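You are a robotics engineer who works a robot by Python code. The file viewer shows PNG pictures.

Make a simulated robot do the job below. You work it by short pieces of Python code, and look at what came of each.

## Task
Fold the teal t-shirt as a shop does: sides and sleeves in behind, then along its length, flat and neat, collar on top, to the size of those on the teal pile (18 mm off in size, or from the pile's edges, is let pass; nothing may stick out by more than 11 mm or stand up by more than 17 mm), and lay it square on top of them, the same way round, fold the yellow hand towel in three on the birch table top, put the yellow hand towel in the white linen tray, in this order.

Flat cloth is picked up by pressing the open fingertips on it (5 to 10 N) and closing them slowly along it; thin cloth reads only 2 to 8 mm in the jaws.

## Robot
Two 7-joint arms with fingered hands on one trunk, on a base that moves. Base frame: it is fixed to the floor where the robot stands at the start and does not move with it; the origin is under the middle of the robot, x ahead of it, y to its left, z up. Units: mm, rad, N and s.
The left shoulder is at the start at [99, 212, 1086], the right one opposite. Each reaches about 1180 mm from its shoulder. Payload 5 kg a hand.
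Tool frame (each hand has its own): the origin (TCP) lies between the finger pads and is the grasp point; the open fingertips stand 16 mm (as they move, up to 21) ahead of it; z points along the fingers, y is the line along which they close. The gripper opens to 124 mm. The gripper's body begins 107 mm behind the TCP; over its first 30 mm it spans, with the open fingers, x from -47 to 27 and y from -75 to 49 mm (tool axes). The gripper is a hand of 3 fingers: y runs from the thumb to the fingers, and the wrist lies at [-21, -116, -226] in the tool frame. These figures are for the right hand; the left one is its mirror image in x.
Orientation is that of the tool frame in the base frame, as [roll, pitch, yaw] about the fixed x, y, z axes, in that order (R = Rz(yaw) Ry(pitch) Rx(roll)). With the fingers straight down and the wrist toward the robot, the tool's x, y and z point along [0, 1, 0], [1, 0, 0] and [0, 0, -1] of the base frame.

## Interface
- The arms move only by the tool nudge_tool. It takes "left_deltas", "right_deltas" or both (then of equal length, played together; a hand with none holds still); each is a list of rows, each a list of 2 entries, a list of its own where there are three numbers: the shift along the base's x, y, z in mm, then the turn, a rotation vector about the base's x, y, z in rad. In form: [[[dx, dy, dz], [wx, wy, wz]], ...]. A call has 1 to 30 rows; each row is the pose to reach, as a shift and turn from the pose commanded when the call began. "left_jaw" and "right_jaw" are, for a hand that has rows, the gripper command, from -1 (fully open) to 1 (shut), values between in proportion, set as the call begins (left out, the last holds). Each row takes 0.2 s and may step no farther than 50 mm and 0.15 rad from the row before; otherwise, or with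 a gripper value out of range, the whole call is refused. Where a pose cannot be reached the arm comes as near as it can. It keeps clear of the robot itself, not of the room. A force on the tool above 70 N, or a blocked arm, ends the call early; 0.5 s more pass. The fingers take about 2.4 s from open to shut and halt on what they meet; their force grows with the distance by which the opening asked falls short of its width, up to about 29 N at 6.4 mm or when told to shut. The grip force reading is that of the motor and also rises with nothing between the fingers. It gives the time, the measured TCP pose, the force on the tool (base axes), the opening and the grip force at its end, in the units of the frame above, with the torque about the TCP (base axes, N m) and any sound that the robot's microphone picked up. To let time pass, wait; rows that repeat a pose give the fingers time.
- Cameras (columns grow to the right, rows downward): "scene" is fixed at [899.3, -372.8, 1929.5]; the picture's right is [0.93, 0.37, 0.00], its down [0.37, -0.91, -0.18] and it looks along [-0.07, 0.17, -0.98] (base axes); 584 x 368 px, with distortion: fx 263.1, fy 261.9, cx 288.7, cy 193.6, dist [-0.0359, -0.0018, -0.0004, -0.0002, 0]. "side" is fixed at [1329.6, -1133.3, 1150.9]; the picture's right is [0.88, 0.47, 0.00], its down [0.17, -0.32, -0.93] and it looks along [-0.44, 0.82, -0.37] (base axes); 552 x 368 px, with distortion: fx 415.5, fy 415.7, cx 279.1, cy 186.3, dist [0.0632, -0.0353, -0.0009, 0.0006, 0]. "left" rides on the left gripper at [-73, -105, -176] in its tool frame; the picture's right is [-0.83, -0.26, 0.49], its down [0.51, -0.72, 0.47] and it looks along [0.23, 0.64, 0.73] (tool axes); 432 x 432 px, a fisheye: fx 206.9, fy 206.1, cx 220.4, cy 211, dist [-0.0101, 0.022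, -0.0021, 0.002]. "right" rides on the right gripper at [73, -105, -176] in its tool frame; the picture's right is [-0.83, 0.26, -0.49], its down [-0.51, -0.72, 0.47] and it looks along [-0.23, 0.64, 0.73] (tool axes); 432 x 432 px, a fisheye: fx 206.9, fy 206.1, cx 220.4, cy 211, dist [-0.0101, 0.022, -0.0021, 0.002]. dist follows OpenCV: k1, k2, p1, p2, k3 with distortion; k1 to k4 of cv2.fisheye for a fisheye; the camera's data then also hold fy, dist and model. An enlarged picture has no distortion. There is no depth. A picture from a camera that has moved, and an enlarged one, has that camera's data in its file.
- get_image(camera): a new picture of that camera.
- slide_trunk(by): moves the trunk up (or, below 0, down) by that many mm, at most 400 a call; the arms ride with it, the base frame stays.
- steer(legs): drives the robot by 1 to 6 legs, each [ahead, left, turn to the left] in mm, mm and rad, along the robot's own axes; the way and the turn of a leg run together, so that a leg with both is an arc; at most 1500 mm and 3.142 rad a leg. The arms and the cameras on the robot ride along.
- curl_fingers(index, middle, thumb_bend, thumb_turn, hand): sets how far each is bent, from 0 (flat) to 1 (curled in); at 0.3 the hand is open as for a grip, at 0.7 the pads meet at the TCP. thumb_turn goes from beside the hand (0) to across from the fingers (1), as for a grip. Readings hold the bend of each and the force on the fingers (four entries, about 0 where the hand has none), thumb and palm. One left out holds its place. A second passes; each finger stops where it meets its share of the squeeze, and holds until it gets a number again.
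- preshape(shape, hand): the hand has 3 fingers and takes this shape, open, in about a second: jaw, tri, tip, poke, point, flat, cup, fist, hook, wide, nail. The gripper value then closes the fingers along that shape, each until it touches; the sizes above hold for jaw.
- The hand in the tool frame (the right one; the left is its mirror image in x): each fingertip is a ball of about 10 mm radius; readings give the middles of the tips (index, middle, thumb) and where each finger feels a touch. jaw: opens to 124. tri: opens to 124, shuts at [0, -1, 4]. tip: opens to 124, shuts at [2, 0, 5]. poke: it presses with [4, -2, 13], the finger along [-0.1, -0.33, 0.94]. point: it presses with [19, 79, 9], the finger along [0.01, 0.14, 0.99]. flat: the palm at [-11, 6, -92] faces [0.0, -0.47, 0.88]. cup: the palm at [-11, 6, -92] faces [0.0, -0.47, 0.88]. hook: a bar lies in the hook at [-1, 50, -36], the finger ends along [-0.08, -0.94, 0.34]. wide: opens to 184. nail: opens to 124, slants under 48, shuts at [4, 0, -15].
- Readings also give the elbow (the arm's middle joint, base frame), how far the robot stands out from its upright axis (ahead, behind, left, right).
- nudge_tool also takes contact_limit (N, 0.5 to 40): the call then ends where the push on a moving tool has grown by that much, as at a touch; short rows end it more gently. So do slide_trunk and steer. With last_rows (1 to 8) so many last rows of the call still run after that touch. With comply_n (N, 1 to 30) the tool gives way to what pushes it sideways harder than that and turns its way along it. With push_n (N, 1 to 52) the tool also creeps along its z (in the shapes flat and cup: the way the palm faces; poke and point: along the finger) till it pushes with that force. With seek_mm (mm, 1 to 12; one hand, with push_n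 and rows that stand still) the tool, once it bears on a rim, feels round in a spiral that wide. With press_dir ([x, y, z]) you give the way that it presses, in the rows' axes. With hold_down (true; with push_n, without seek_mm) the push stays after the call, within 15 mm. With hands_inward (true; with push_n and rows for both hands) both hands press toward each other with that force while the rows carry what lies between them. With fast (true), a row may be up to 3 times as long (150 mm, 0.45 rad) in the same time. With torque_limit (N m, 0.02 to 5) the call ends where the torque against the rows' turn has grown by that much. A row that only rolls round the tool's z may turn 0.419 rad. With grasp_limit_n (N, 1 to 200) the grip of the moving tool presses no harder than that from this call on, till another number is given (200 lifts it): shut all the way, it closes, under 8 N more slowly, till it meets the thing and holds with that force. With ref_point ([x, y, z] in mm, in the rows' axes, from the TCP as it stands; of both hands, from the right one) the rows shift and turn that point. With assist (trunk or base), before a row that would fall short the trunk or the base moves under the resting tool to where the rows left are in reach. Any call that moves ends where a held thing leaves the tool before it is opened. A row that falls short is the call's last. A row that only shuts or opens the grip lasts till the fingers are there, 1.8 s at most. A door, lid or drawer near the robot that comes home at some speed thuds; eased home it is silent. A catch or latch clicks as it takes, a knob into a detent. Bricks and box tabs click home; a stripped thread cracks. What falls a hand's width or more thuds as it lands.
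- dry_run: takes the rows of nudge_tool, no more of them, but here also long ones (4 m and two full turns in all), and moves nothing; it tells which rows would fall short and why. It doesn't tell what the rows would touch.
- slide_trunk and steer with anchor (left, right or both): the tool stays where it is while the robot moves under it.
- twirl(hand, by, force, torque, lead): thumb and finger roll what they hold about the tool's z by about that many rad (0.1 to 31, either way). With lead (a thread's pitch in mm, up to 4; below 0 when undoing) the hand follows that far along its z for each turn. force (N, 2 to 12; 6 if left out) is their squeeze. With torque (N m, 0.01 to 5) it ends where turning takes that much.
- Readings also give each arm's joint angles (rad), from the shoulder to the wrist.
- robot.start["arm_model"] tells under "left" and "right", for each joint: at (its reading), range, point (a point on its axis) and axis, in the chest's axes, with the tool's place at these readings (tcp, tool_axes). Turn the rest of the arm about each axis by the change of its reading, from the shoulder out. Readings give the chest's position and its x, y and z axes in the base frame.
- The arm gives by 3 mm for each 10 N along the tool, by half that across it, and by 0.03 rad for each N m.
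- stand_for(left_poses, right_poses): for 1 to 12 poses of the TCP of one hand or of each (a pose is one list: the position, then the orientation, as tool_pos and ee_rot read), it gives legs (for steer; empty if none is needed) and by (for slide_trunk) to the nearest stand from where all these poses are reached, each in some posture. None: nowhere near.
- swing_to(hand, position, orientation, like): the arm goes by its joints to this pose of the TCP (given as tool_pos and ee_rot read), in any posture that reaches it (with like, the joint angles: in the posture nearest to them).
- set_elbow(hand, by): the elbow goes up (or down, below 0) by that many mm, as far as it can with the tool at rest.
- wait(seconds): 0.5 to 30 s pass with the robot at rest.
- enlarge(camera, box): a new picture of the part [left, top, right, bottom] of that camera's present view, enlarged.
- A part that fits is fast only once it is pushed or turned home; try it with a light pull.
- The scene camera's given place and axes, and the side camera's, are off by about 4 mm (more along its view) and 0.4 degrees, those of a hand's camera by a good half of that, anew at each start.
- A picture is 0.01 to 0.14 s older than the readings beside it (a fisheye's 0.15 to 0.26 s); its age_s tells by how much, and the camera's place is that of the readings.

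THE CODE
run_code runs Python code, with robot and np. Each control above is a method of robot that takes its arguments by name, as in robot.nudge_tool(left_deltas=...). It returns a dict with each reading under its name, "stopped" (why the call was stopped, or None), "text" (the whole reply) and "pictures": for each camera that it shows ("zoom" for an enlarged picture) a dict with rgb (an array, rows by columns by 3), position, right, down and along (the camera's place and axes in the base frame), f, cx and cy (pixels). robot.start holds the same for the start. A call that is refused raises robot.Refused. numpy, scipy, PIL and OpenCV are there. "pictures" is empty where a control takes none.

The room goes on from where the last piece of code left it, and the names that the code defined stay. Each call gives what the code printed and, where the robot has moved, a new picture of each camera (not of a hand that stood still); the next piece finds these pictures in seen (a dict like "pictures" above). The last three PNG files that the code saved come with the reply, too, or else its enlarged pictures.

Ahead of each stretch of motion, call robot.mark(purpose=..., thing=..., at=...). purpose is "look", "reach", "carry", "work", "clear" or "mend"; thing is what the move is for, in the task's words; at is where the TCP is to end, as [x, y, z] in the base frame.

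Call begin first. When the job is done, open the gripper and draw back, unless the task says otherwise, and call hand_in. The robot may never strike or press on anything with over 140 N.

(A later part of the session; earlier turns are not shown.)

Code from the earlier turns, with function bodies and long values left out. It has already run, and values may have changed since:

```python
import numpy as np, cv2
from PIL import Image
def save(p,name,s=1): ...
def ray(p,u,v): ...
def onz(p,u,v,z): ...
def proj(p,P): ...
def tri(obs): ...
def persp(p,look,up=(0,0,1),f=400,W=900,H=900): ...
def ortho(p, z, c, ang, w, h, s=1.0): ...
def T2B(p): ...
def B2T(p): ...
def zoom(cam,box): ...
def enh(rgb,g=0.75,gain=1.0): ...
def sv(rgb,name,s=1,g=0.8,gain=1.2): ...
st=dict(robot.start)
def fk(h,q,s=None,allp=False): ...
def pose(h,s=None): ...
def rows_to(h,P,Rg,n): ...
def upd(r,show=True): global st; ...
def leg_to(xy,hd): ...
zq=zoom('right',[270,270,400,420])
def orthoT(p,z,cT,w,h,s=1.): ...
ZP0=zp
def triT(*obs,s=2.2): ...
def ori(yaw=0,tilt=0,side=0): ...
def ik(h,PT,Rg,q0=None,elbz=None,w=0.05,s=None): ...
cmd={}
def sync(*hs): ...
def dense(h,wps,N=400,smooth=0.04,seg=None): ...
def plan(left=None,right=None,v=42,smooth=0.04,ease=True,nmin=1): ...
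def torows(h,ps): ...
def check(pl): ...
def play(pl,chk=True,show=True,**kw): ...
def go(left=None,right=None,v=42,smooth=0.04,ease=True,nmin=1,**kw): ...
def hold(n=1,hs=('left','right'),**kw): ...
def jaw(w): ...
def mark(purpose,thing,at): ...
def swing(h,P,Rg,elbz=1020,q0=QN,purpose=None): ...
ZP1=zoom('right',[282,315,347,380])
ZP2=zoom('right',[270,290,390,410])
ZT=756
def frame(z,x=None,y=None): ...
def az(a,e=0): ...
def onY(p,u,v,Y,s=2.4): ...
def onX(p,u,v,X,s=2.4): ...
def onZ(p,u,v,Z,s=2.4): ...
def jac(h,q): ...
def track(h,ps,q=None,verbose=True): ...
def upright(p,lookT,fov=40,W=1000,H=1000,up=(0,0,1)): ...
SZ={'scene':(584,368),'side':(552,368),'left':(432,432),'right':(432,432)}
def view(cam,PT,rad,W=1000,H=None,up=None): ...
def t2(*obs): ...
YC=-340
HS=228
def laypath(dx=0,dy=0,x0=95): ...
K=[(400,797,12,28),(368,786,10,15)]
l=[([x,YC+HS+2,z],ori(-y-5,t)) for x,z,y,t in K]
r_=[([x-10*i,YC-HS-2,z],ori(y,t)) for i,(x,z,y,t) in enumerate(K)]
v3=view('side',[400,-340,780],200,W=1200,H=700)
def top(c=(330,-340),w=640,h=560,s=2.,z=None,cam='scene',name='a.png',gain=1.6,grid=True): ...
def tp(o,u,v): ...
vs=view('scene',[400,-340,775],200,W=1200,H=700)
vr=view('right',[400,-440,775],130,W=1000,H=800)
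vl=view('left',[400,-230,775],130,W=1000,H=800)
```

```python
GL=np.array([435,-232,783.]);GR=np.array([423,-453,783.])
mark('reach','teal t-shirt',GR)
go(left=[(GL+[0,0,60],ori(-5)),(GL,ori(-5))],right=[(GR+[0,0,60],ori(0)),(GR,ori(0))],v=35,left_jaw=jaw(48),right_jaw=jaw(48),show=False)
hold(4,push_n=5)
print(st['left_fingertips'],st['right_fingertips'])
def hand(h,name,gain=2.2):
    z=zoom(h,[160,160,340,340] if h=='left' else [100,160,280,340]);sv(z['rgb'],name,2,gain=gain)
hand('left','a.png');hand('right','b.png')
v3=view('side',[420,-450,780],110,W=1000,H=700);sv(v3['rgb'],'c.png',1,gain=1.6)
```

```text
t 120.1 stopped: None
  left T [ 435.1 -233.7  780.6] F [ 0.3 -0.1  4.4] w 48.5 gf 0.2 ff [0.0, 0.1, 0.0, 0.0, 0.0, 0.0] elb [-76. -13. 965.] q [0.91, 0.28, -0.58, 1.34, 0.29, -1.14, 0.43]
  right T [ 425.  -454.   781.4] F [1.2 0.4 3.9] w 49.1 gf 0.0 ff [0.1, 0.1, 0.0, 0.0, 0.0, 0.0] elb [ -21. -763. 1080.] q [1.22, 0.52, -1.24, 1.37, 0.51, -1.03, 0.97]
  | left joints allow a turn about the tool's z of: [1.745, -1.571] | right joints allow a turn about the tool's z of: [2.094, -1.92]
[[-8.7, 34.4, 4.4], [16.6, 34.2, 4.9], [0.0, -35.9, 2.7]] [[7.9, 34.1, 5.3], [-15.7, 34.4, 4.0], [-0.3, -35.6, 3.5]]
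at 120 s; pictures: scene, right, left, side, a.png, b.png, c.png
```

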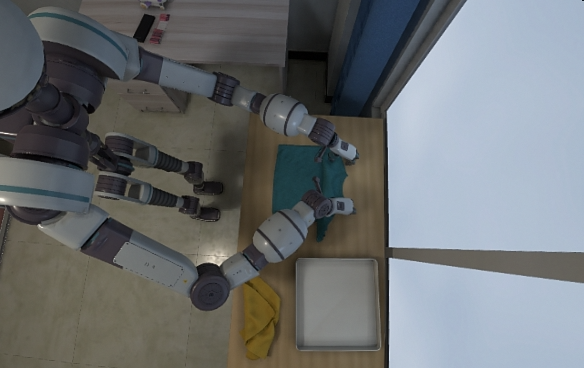

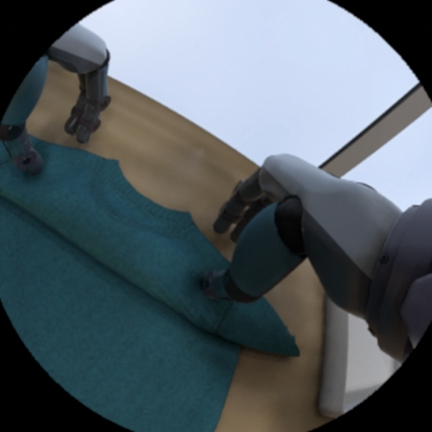

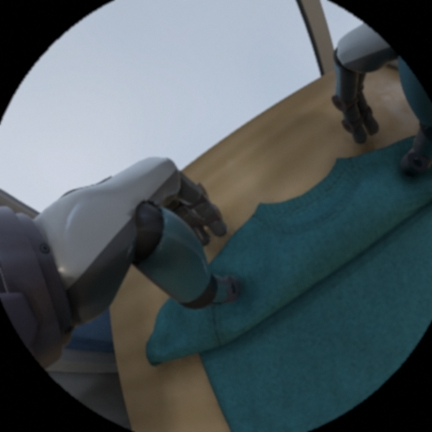

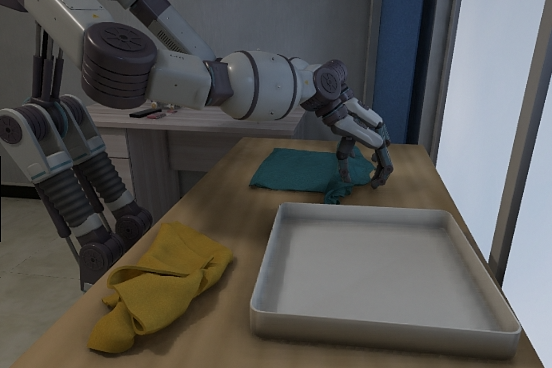

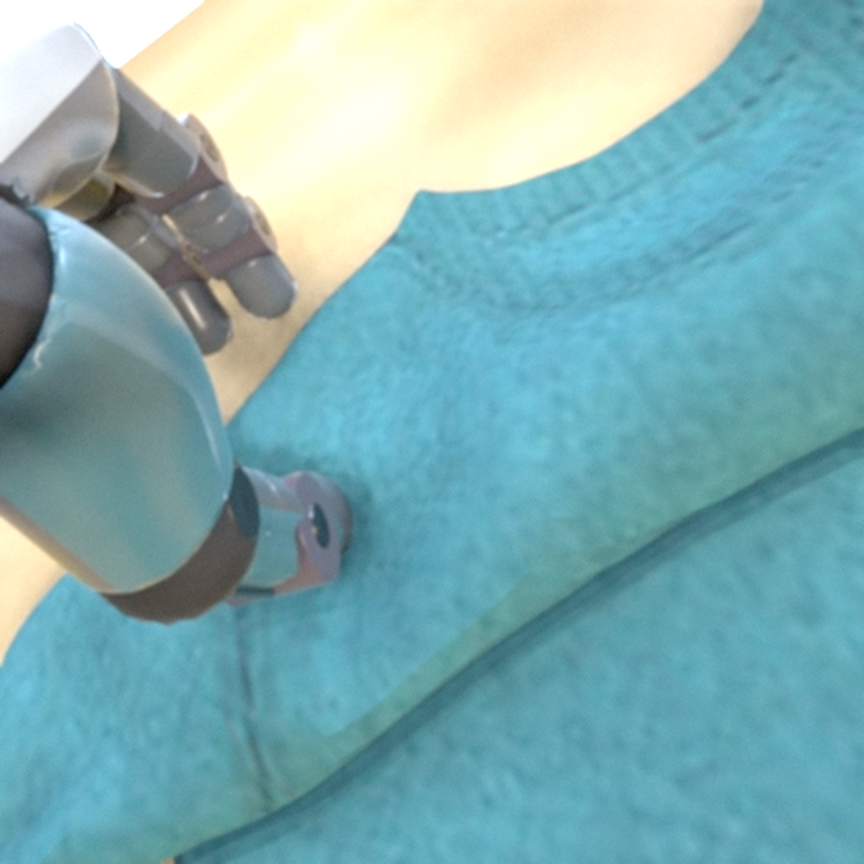

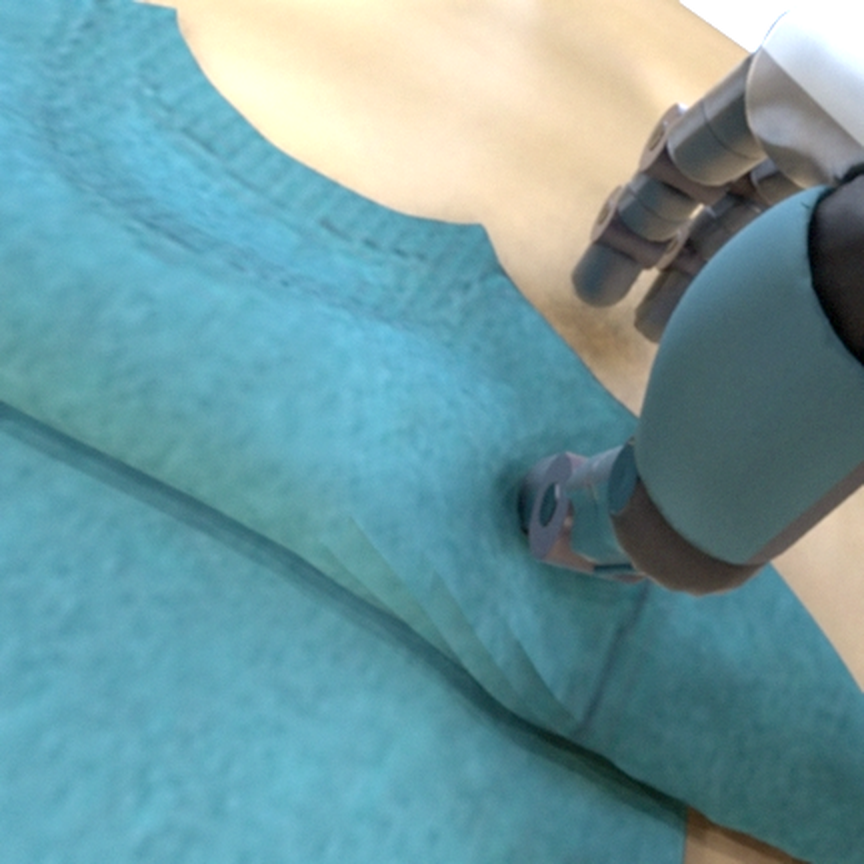

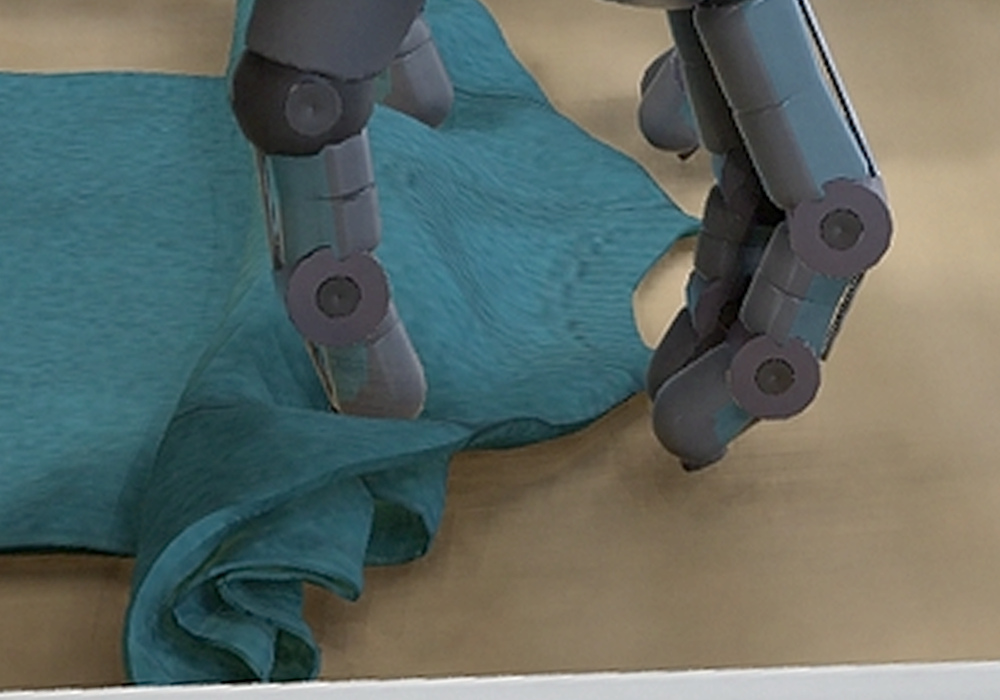

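```python
pl={}
for h,y in(('left',-5),('right',0)):
    p=cmd[h][0];pl[h]=[(p+[0,0,-1.3],ori(y,-2.5))]+[(p+[0,0,-2.6],ori(y,-5))]*2
play(pl,chk=False,push_n=6,show=True)
hold(11,push_n=6,left_jaw=1,right_jaw=1)
print(st['left_fingertips'],st['right_fingertips'])
hand('left','a.png');hand('right','b.png')
v3=view('side',[420,-450,780],110,W=1000,H=700);sv(v3['rgb'],'c.png',1,gain=1.6)
```

```text
t 121.2 stopped: None
  left T [ 435.9 -234.5  779. ] F [0.8 0.4 3.6] w 48.6 gf 0.0 ff [2.4, 0.0, 0.0, 0.0, 0.0, 0.0] elb [-58. -26. 975.] q [0.95, 0.26, -0.59, 1.28, 0.33, -1.2, 0.4]
  right T [ 426.  -454.2  778.4] F [0.4 1.3 3.1] w 48.0 gf 0.1 ff [1.0, 0.0, 0.0, 0.0, 0.1, 0.0] elb [ -10. -753. 1090.] q [1.25, 0.49, -1.23, 1.31, 0.62, -1.06, 0.89]
  | left joints allow a turn about the tool's z of: [1.571, -1.571] | right joints allow a turn about the tool's z of: [1.92, -1.745]
t 124.9 stopped: None
  left T [ 436.  -233.3  776.9] F [ 1.1 -0.5  8. ] w 0.1 gf 28.7 ff [0.1, 0.0, 0.1, 0.0, 0.0, 0.0] elb [-59. -27. 979.] q [0.95, 0.26, -0.59, 1.27, 0.33, -1.2, 0.4]
  right T [ 424.5 -453.6  779.2] F [-0.2 -1.2  6.2] w 0.0 gf 29.0 ff [0.0, 0.1, 0.0, 0.0, 0.0, 0.0] elb [ -10. -749. 1083.] q [1.24, 0.49, -1.23, 1.31, 0.62, -1.06, 0.89]
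  | left joints allow a turn about the tool's z of: [1.571, -1.571] | right joints allow a turn about the tool's z of: [1.745, -1.745]
[[-8.4, 2.2, 5.1], [14.7, -2.0, 1.6], [-0.8, -14.9, 2.2]] [[8.2, 0.8, 4.2], [-14.9, -0.9, 3.5], [0.3, -15.0, 3.5]]
at 125 s; pictures: scene, right, left, side, a.png, b.png, c.png
```

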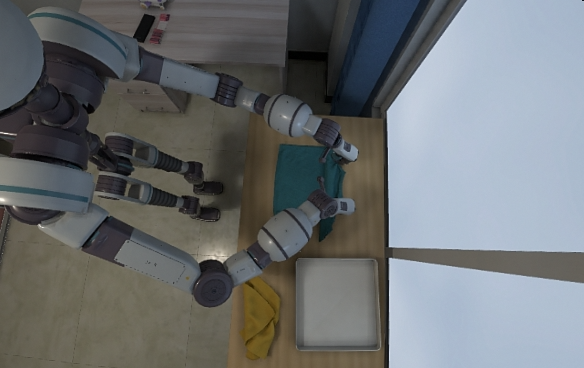

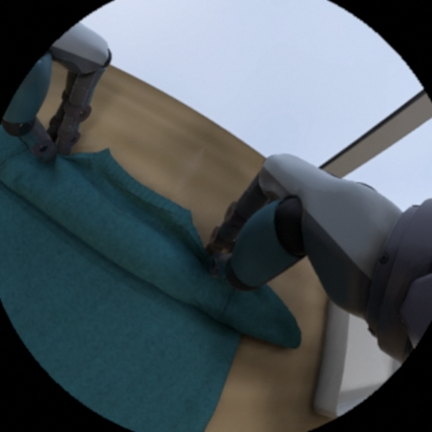

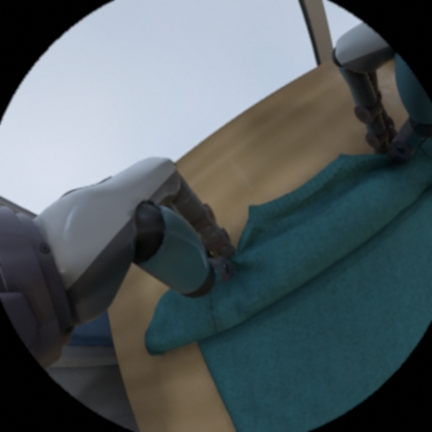

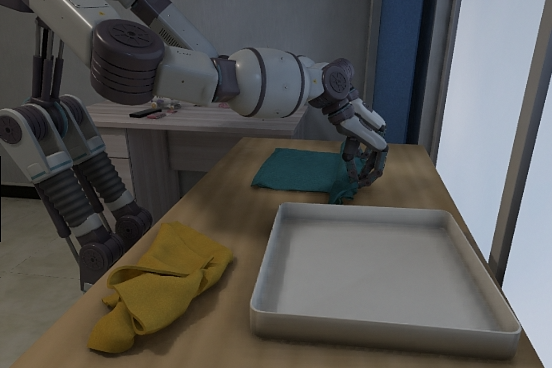

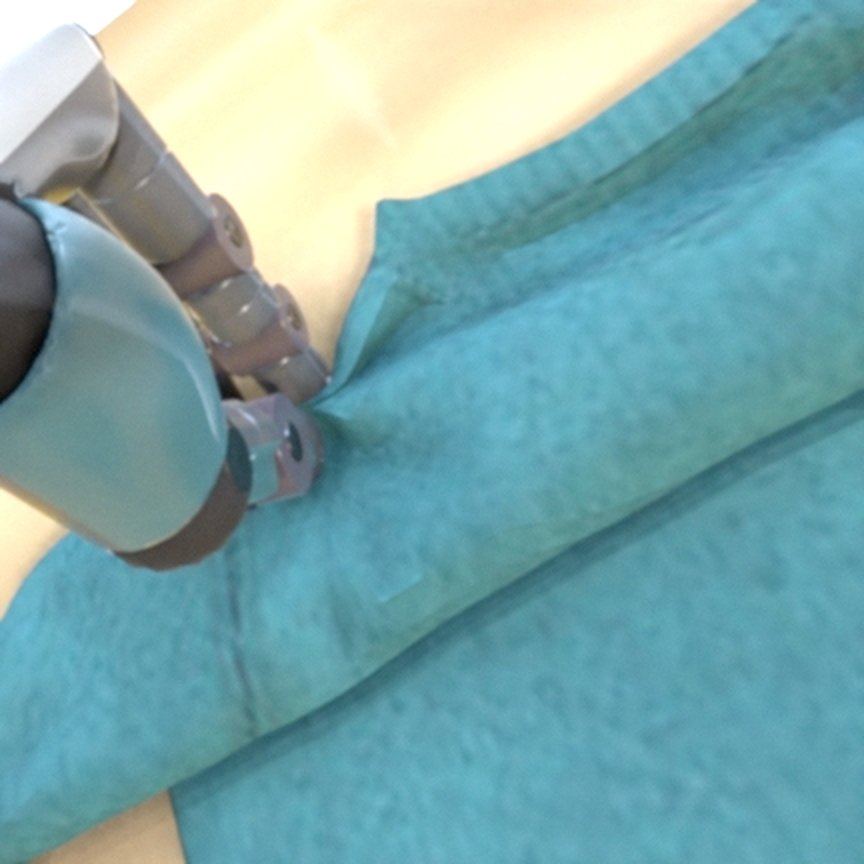

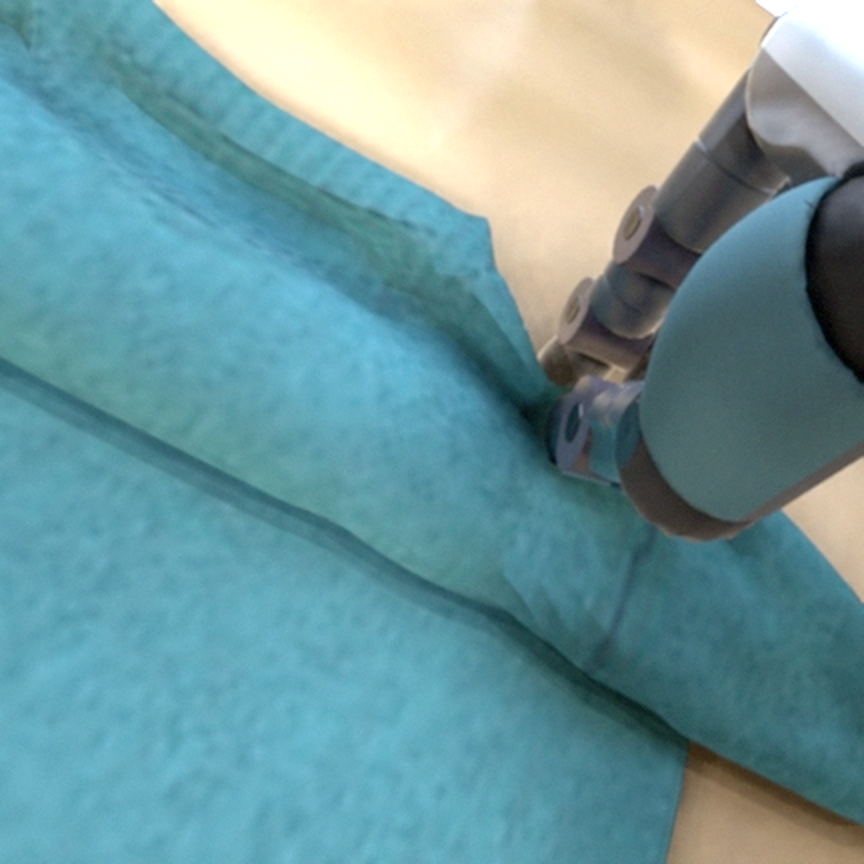

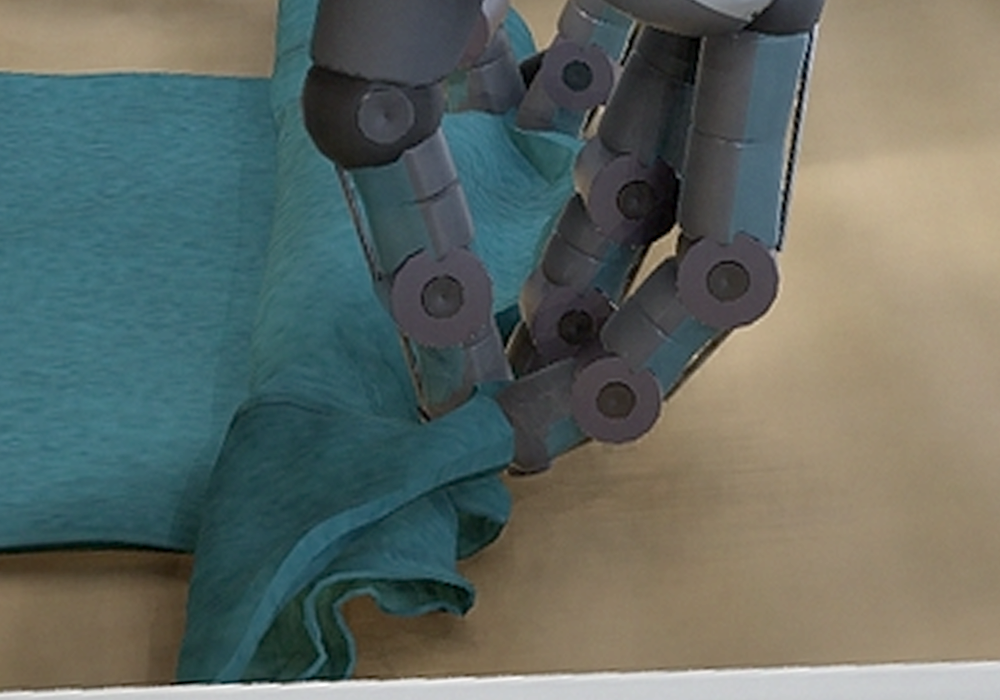

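```python
mark('work','teal t-shirt',[510,-445,835])
go(left=[([442,-231,815],ori(-5,0)),([512,-224,840],ori(-5,18))],right=[([432,-452,815],ori(0,0)),([515,-445,840],ori(0,18))],v=24,smooth=0.08)
v3=view('side',[400,-380,790],200,W=1200,H=700);sv(v3['rgb'],'c.png',1,gain=1.6)
o=top()
```

```text
t 127.4 stopped: None
  left T [ 510.1 -224.7  836. ] F [0.7 1.2 0.3] w 0.1 gf 28.9 ff [0.0, 0.0, 0.0, 0.0, 0.0, 0.0] elb [-71. -19. 968.] q [0.92, 0.28, -0.54, 1.32, 0.14, -0.85, 0.47]
  right T [ 516.8 -445.7  836.3] F [0.1 0.  0. ] w 0.0 gf 29.5 ff [0.0, 0.0, 0.0, 0.0, 0.0, 0.1] elb [ -10. -735. 1077.] q [1.23, 0.46, -1.19, 1.29, 0.19, -0.85, 1.1]
  | left joints allow a turn about the tool's z of: [1.92, -2.269] | right joints allow a turn about the tool's z of: [2.094, -0.698]
at 128 s; pictures: scene, right, left, side, c.png, a.png
```

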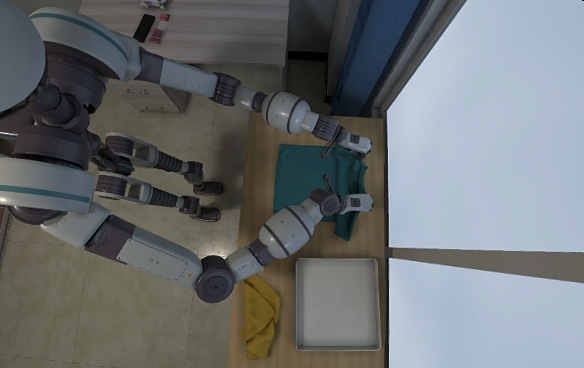

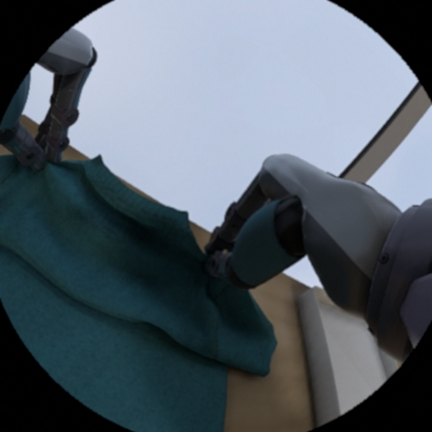

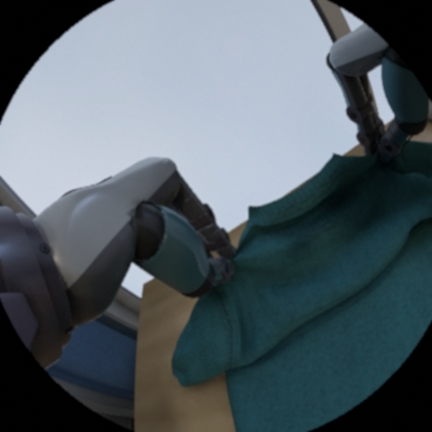

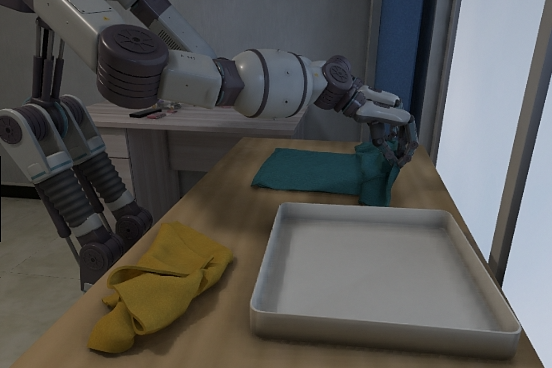

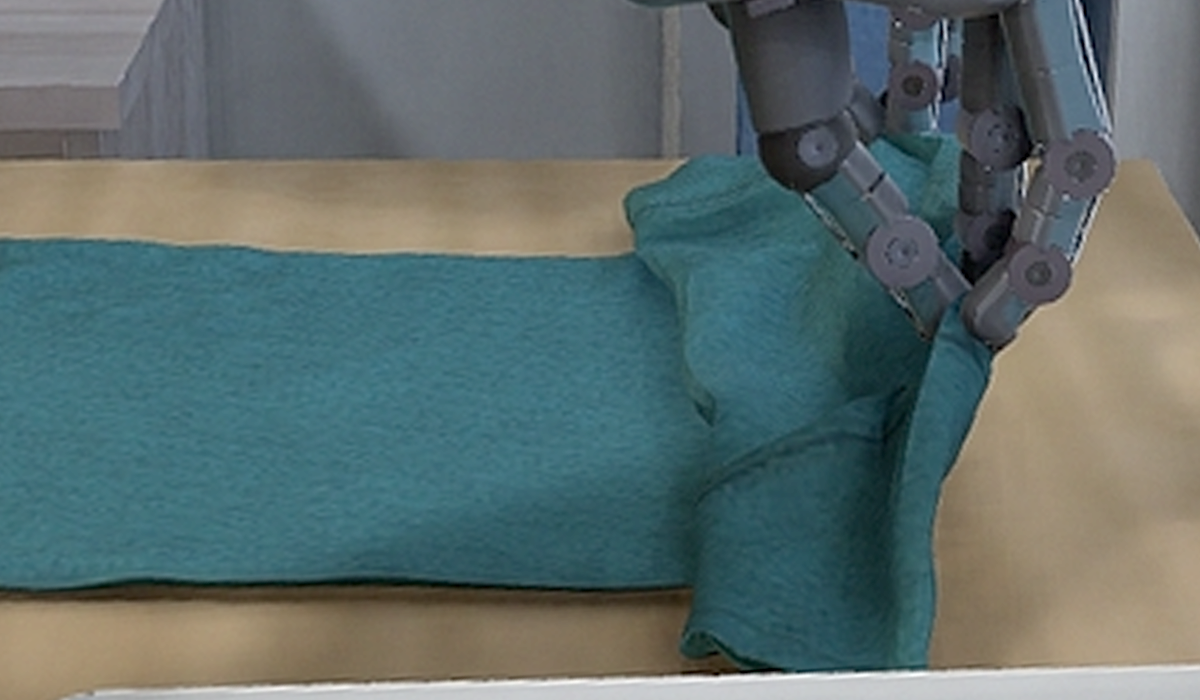

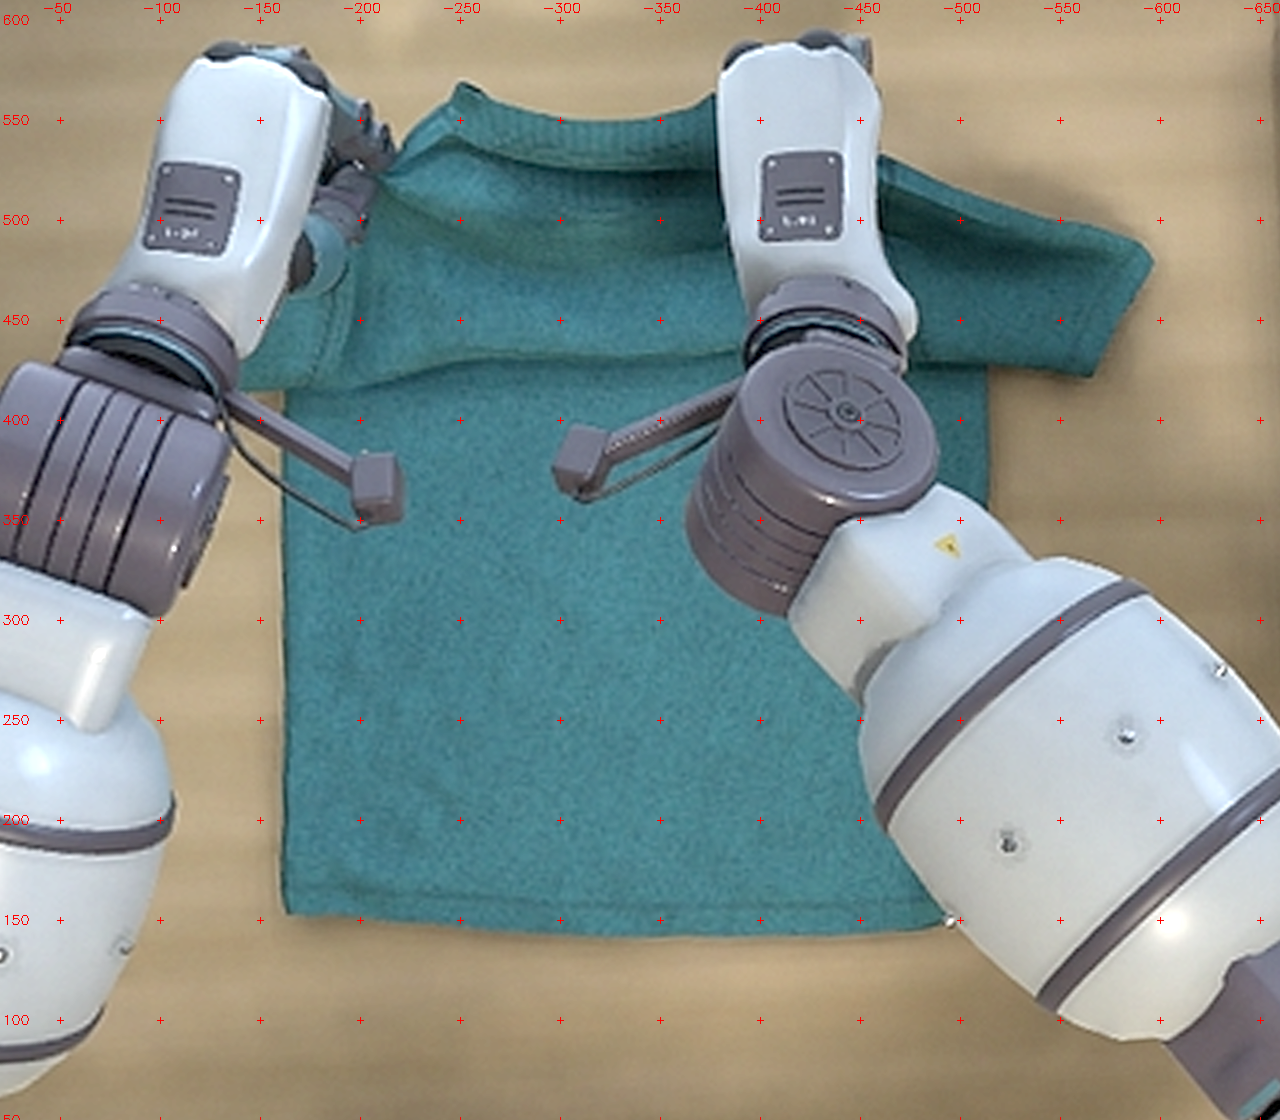

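```python
mark('work','teal t-shirt',[570,-449,805])
go(left=[([548,-227,832],ori(-5,28)),([570,-228,805],ori(-5,32))],right=[([552,-448,832],ori(0,28)),([574,-449,805],ori(0,32))],v=18,smooth=0.08)
v3=view('side',[430,-380,790],200,W=1200,H=700);sv(v3['rgb'],'c.png',1,gain=1.6)
o=top(c=(380,-340))
```

```text
t 129.4 stopped: None
  left T [ 569.4 -227.1  801.1] F [-0.2 -0.7 -0.3] w 0.1 gf 28.8 ff [0.0, 0.0, 0.0, 0.0, 0.1, 0.0] elb [-71. -63. 960.] q [0.91, 0.18, -0.47, 1.08, -0.12, -0.44, 0.56]
  right T [ 573.8 -452.6  801.1] F [-0.7 -0.3 -0.1] w 0.0 gf 29.0 ff [0.1, 0.0, 0.0, 0.0, 0.0, 0.0] elb [ -13. -686. 1037.] q [1.15, 0.35, -1.1, 1.04, -0.3, -0.59, 1.37]
  | left joints allow a turn about the tool's z of: [0.524, -2.094] | right joints allow a turn about the tool's z of: [1.745, -1.745]
at 129 s; pictures: scene, right, left, side, c.png, a.png
```

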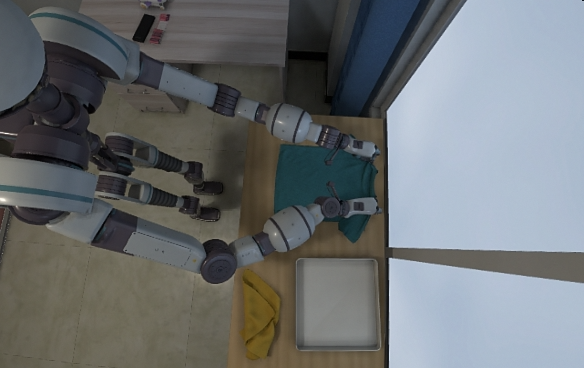

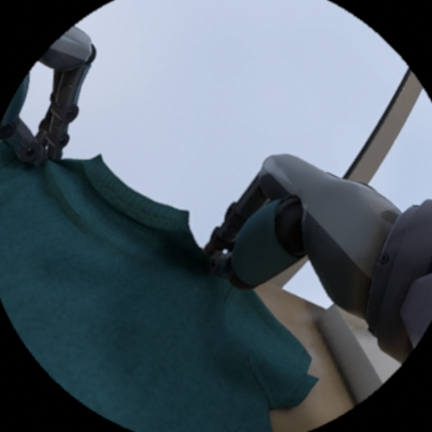

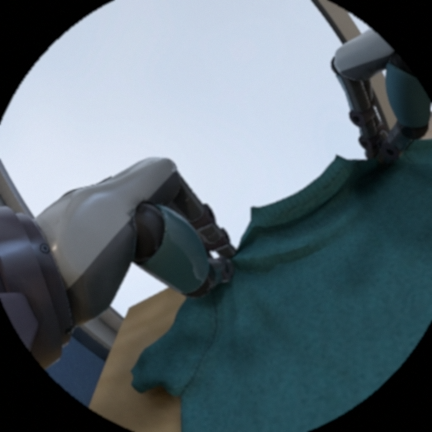

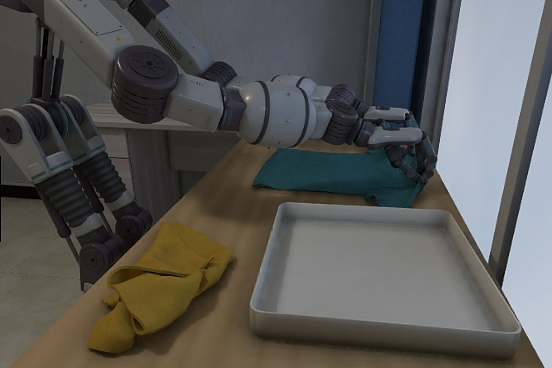

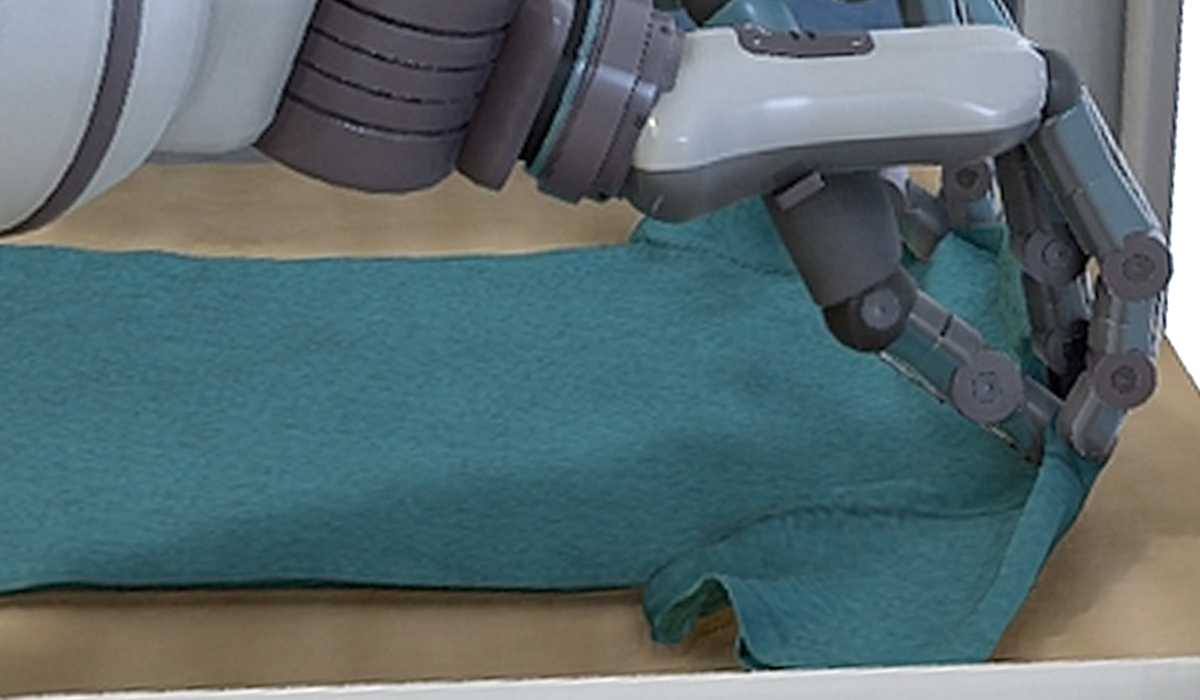

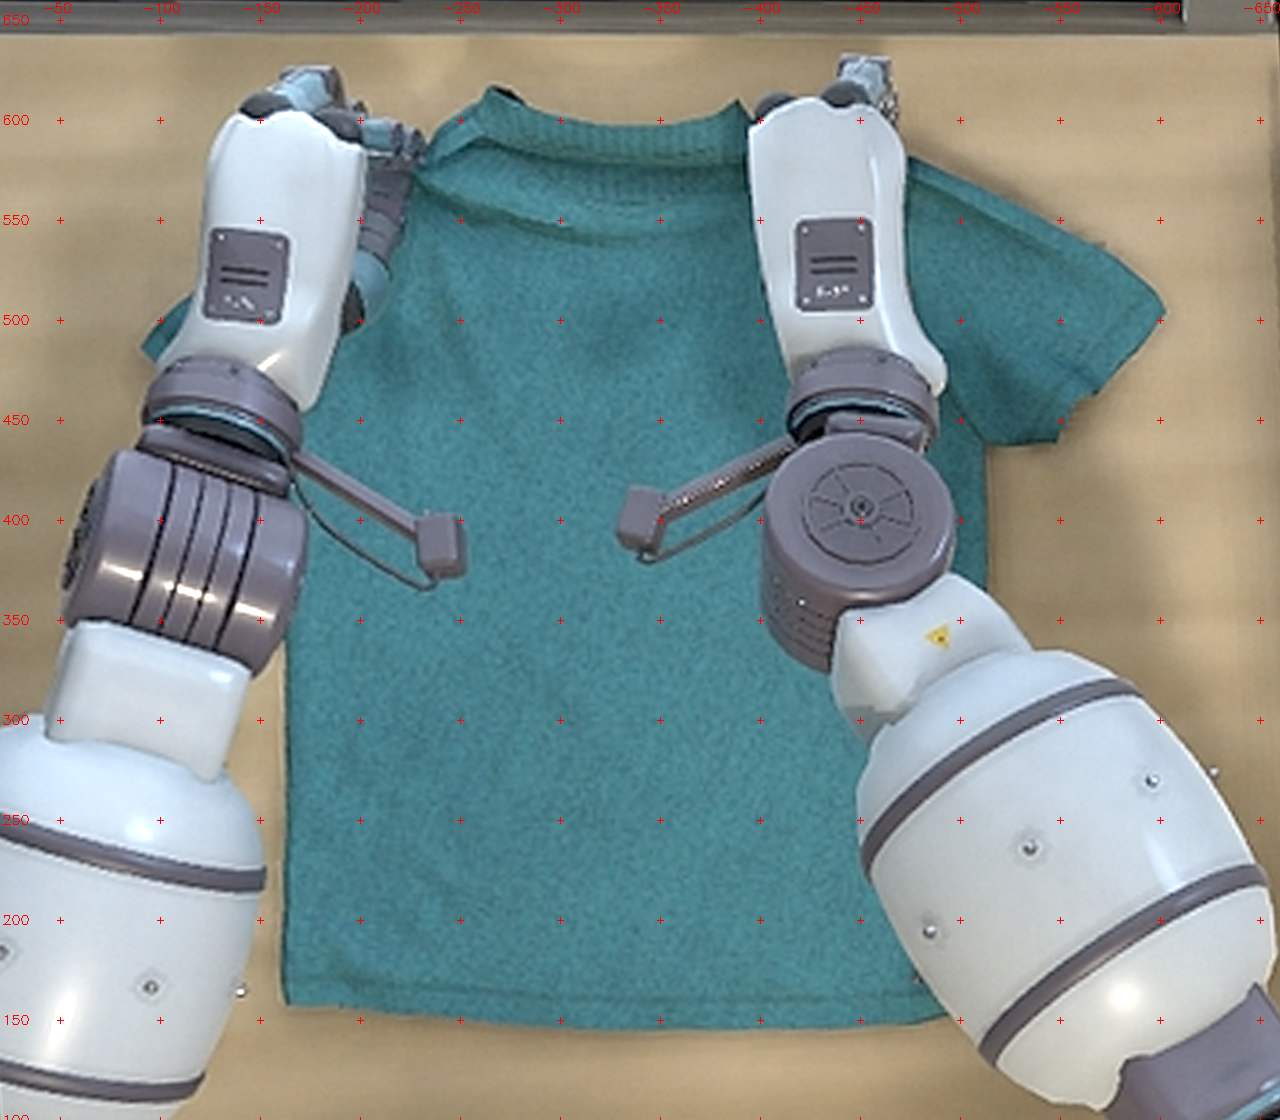

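```python
mark('clear','teal t-shirt',[480,-600,900])
go(left=[([574,-228,790],ori(-5,30))],right=[([577,-450,790],ori(0,30))],v=10,show=False)
hold(4,left_jaw=jaw(36),right_jaw=jaw(36),show=False)
go(left=[([578,-226,835],None),([470,-70,900],ori(-25,15))],right=[([581,-452,835],None),([470,-620,900],ori(20,15))],v=40,smooth=0.05)
o=top(c=(380,-340))
v3=view('side',[400,-380,770],270,W=1300,H=600);sv(v3['rgb'],'c.png',1,gain=1.6)
```

```text
t 134.4 stopped: None
  left T [469.8 -72.5 896. ] F [ 0.3 -1.1  0.3] w 37.6 gf 0.1 ff [0.0, 0.0, 0.0, 0.2, 0.0, 0.0] elb [ -91.  174. 1076.] q [1.05, 0.74, -0.77, 1.41, 0.99, -0.72, -0.02]
  right T [ 470.2 -623.   895.3] F [-0.2 -0.2 -1. ] w 35.7 gf 0.2 ff [0.0, 0.0, 0.1, 0.0, 0.0, 0.0] elb [ -54. -896. 1225.] q [1.55, 0.87, -1.61, 1.42, 0.94, -0.4, 0.57]
  | left joints allow a turn about the tool's z of: [2.618, -3.665] | right joints allow a turn about the tool's z of: [3.316, 0.0]
at 134 s; pictures: scene, right, left, side, a.png, c.png
```

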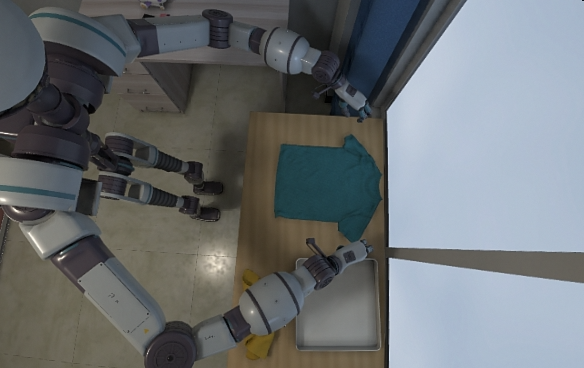

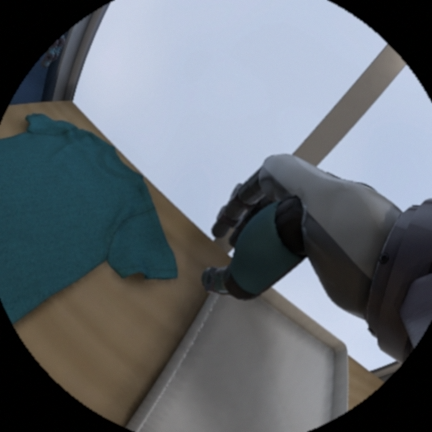

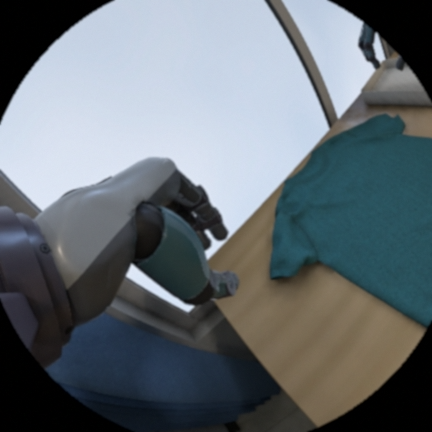

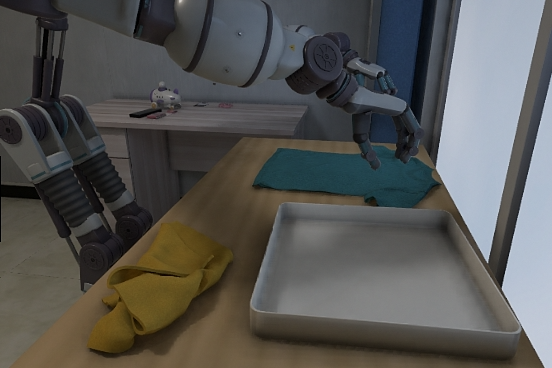

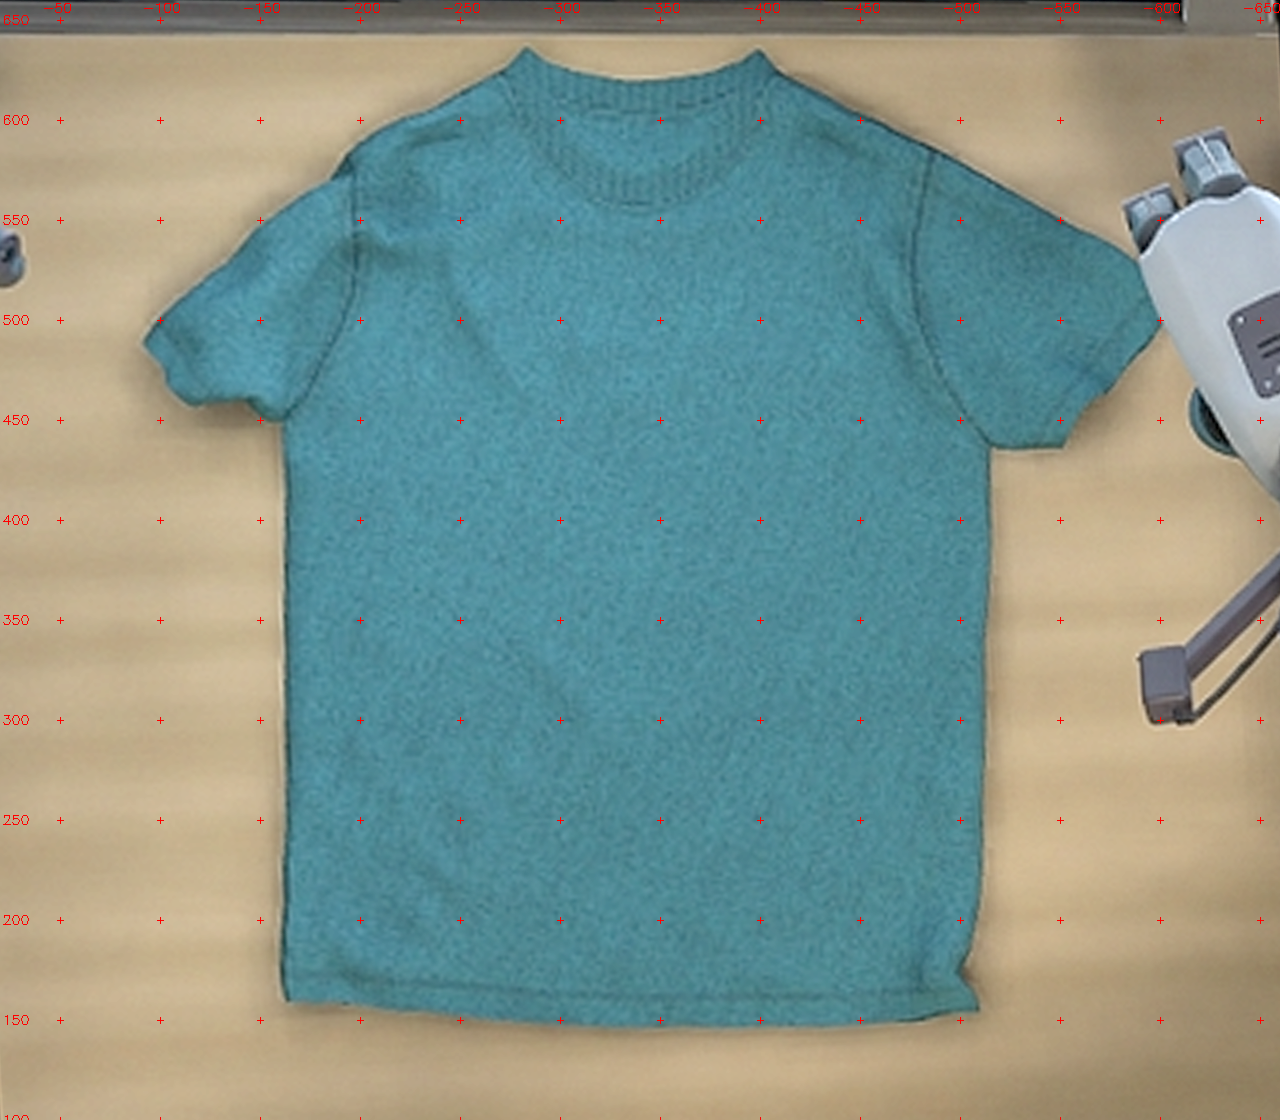

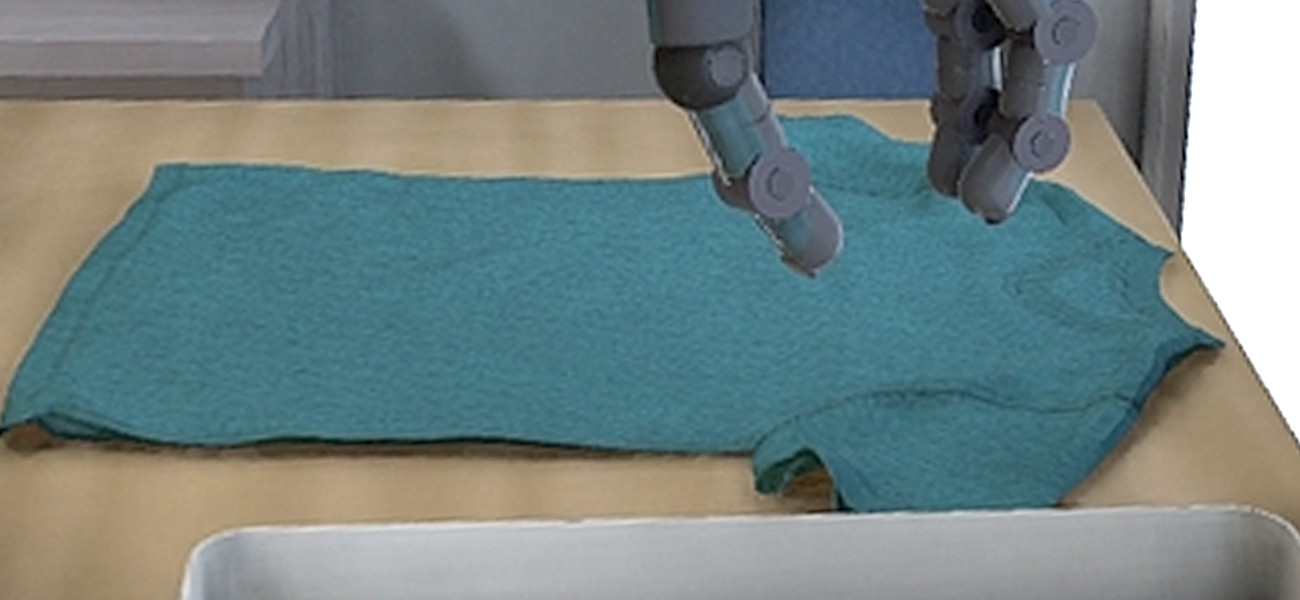

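```python
def t25(*obs): return triT(*obs,s=2.5)
print('neck far',t25((ZP0,252,272),(ZP1,297,251),(ZP2,190,140)),t25((ZP0,252,272),(ZP1,297,251)))
print('neck near',t25((ZP0,295,565),(ZP1,317,523),(ZP2,213,254)))
print('lower neck near',t25((ZP0,237,517),(ZP1,266,480),(ZP2,187,237)))
print('lower neck far',t25((ZP0,207,243),(ZP1,258,222),(ZP2,174,124)))
print('shoulder near',t25((ZP0,368,718),(ZP1,378,666),(ZP2,249,325)))
print('fold near',t25((ZP0,657,788),(ZP1,671,740),(ZP2,393,370)))
print('bolt tip',t25((ZP0,512,580),(ZP1,539,545),(ZP2,322,275)))
print('table corner',t25((ZP2,485,705),(zq,358*1.25,612*1.25)))
for i,(z,zz) in enumerate(((ZP0,790),(ZP1,790))):
    sv(orthoT(z,zz,(288,-1600),360,280,3),'ab'[i]+'.png',1,gain=1.6)
vl=view('left',[490,-150,770],90,W=1000,H=800);sv(vl['rgb'],'c.png',1,gain=2)
```

```text
neck far (array([  338.3, -1545. ,   747.6]), [4.4, 1.2, 3.8]) (array([  329.4, -1506.1,   779.2]), [1.1, 1.1])
neck near (array([  221.7, -1511.1,   778.6]), [2.2, 1.6, 1.9])
lower neck near (array([  232.2, -1499.2,   761.4]), [1.6, 1.4, 0.7])
lower neck far (array([  341.7, -1510.5,   751.8]), [1.9, 1.5, 1.0])
shoulder near (array([  179. , -1548.3,   778.4]), [2.1, 1.4, 1.7])
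fold near (array([  193.3, -1745.1,   788. ]), [1.8, 1.0, 1.4])
bolt tip (array([  249.1, -1666.8,   784.3]), [1.3, 0.8, 0.9])
table corner (array([   -9.7, -1873.6,   728.3]), [0.4, 0.4])
at 134 s; pictures: a.png, b.png, c.png
```

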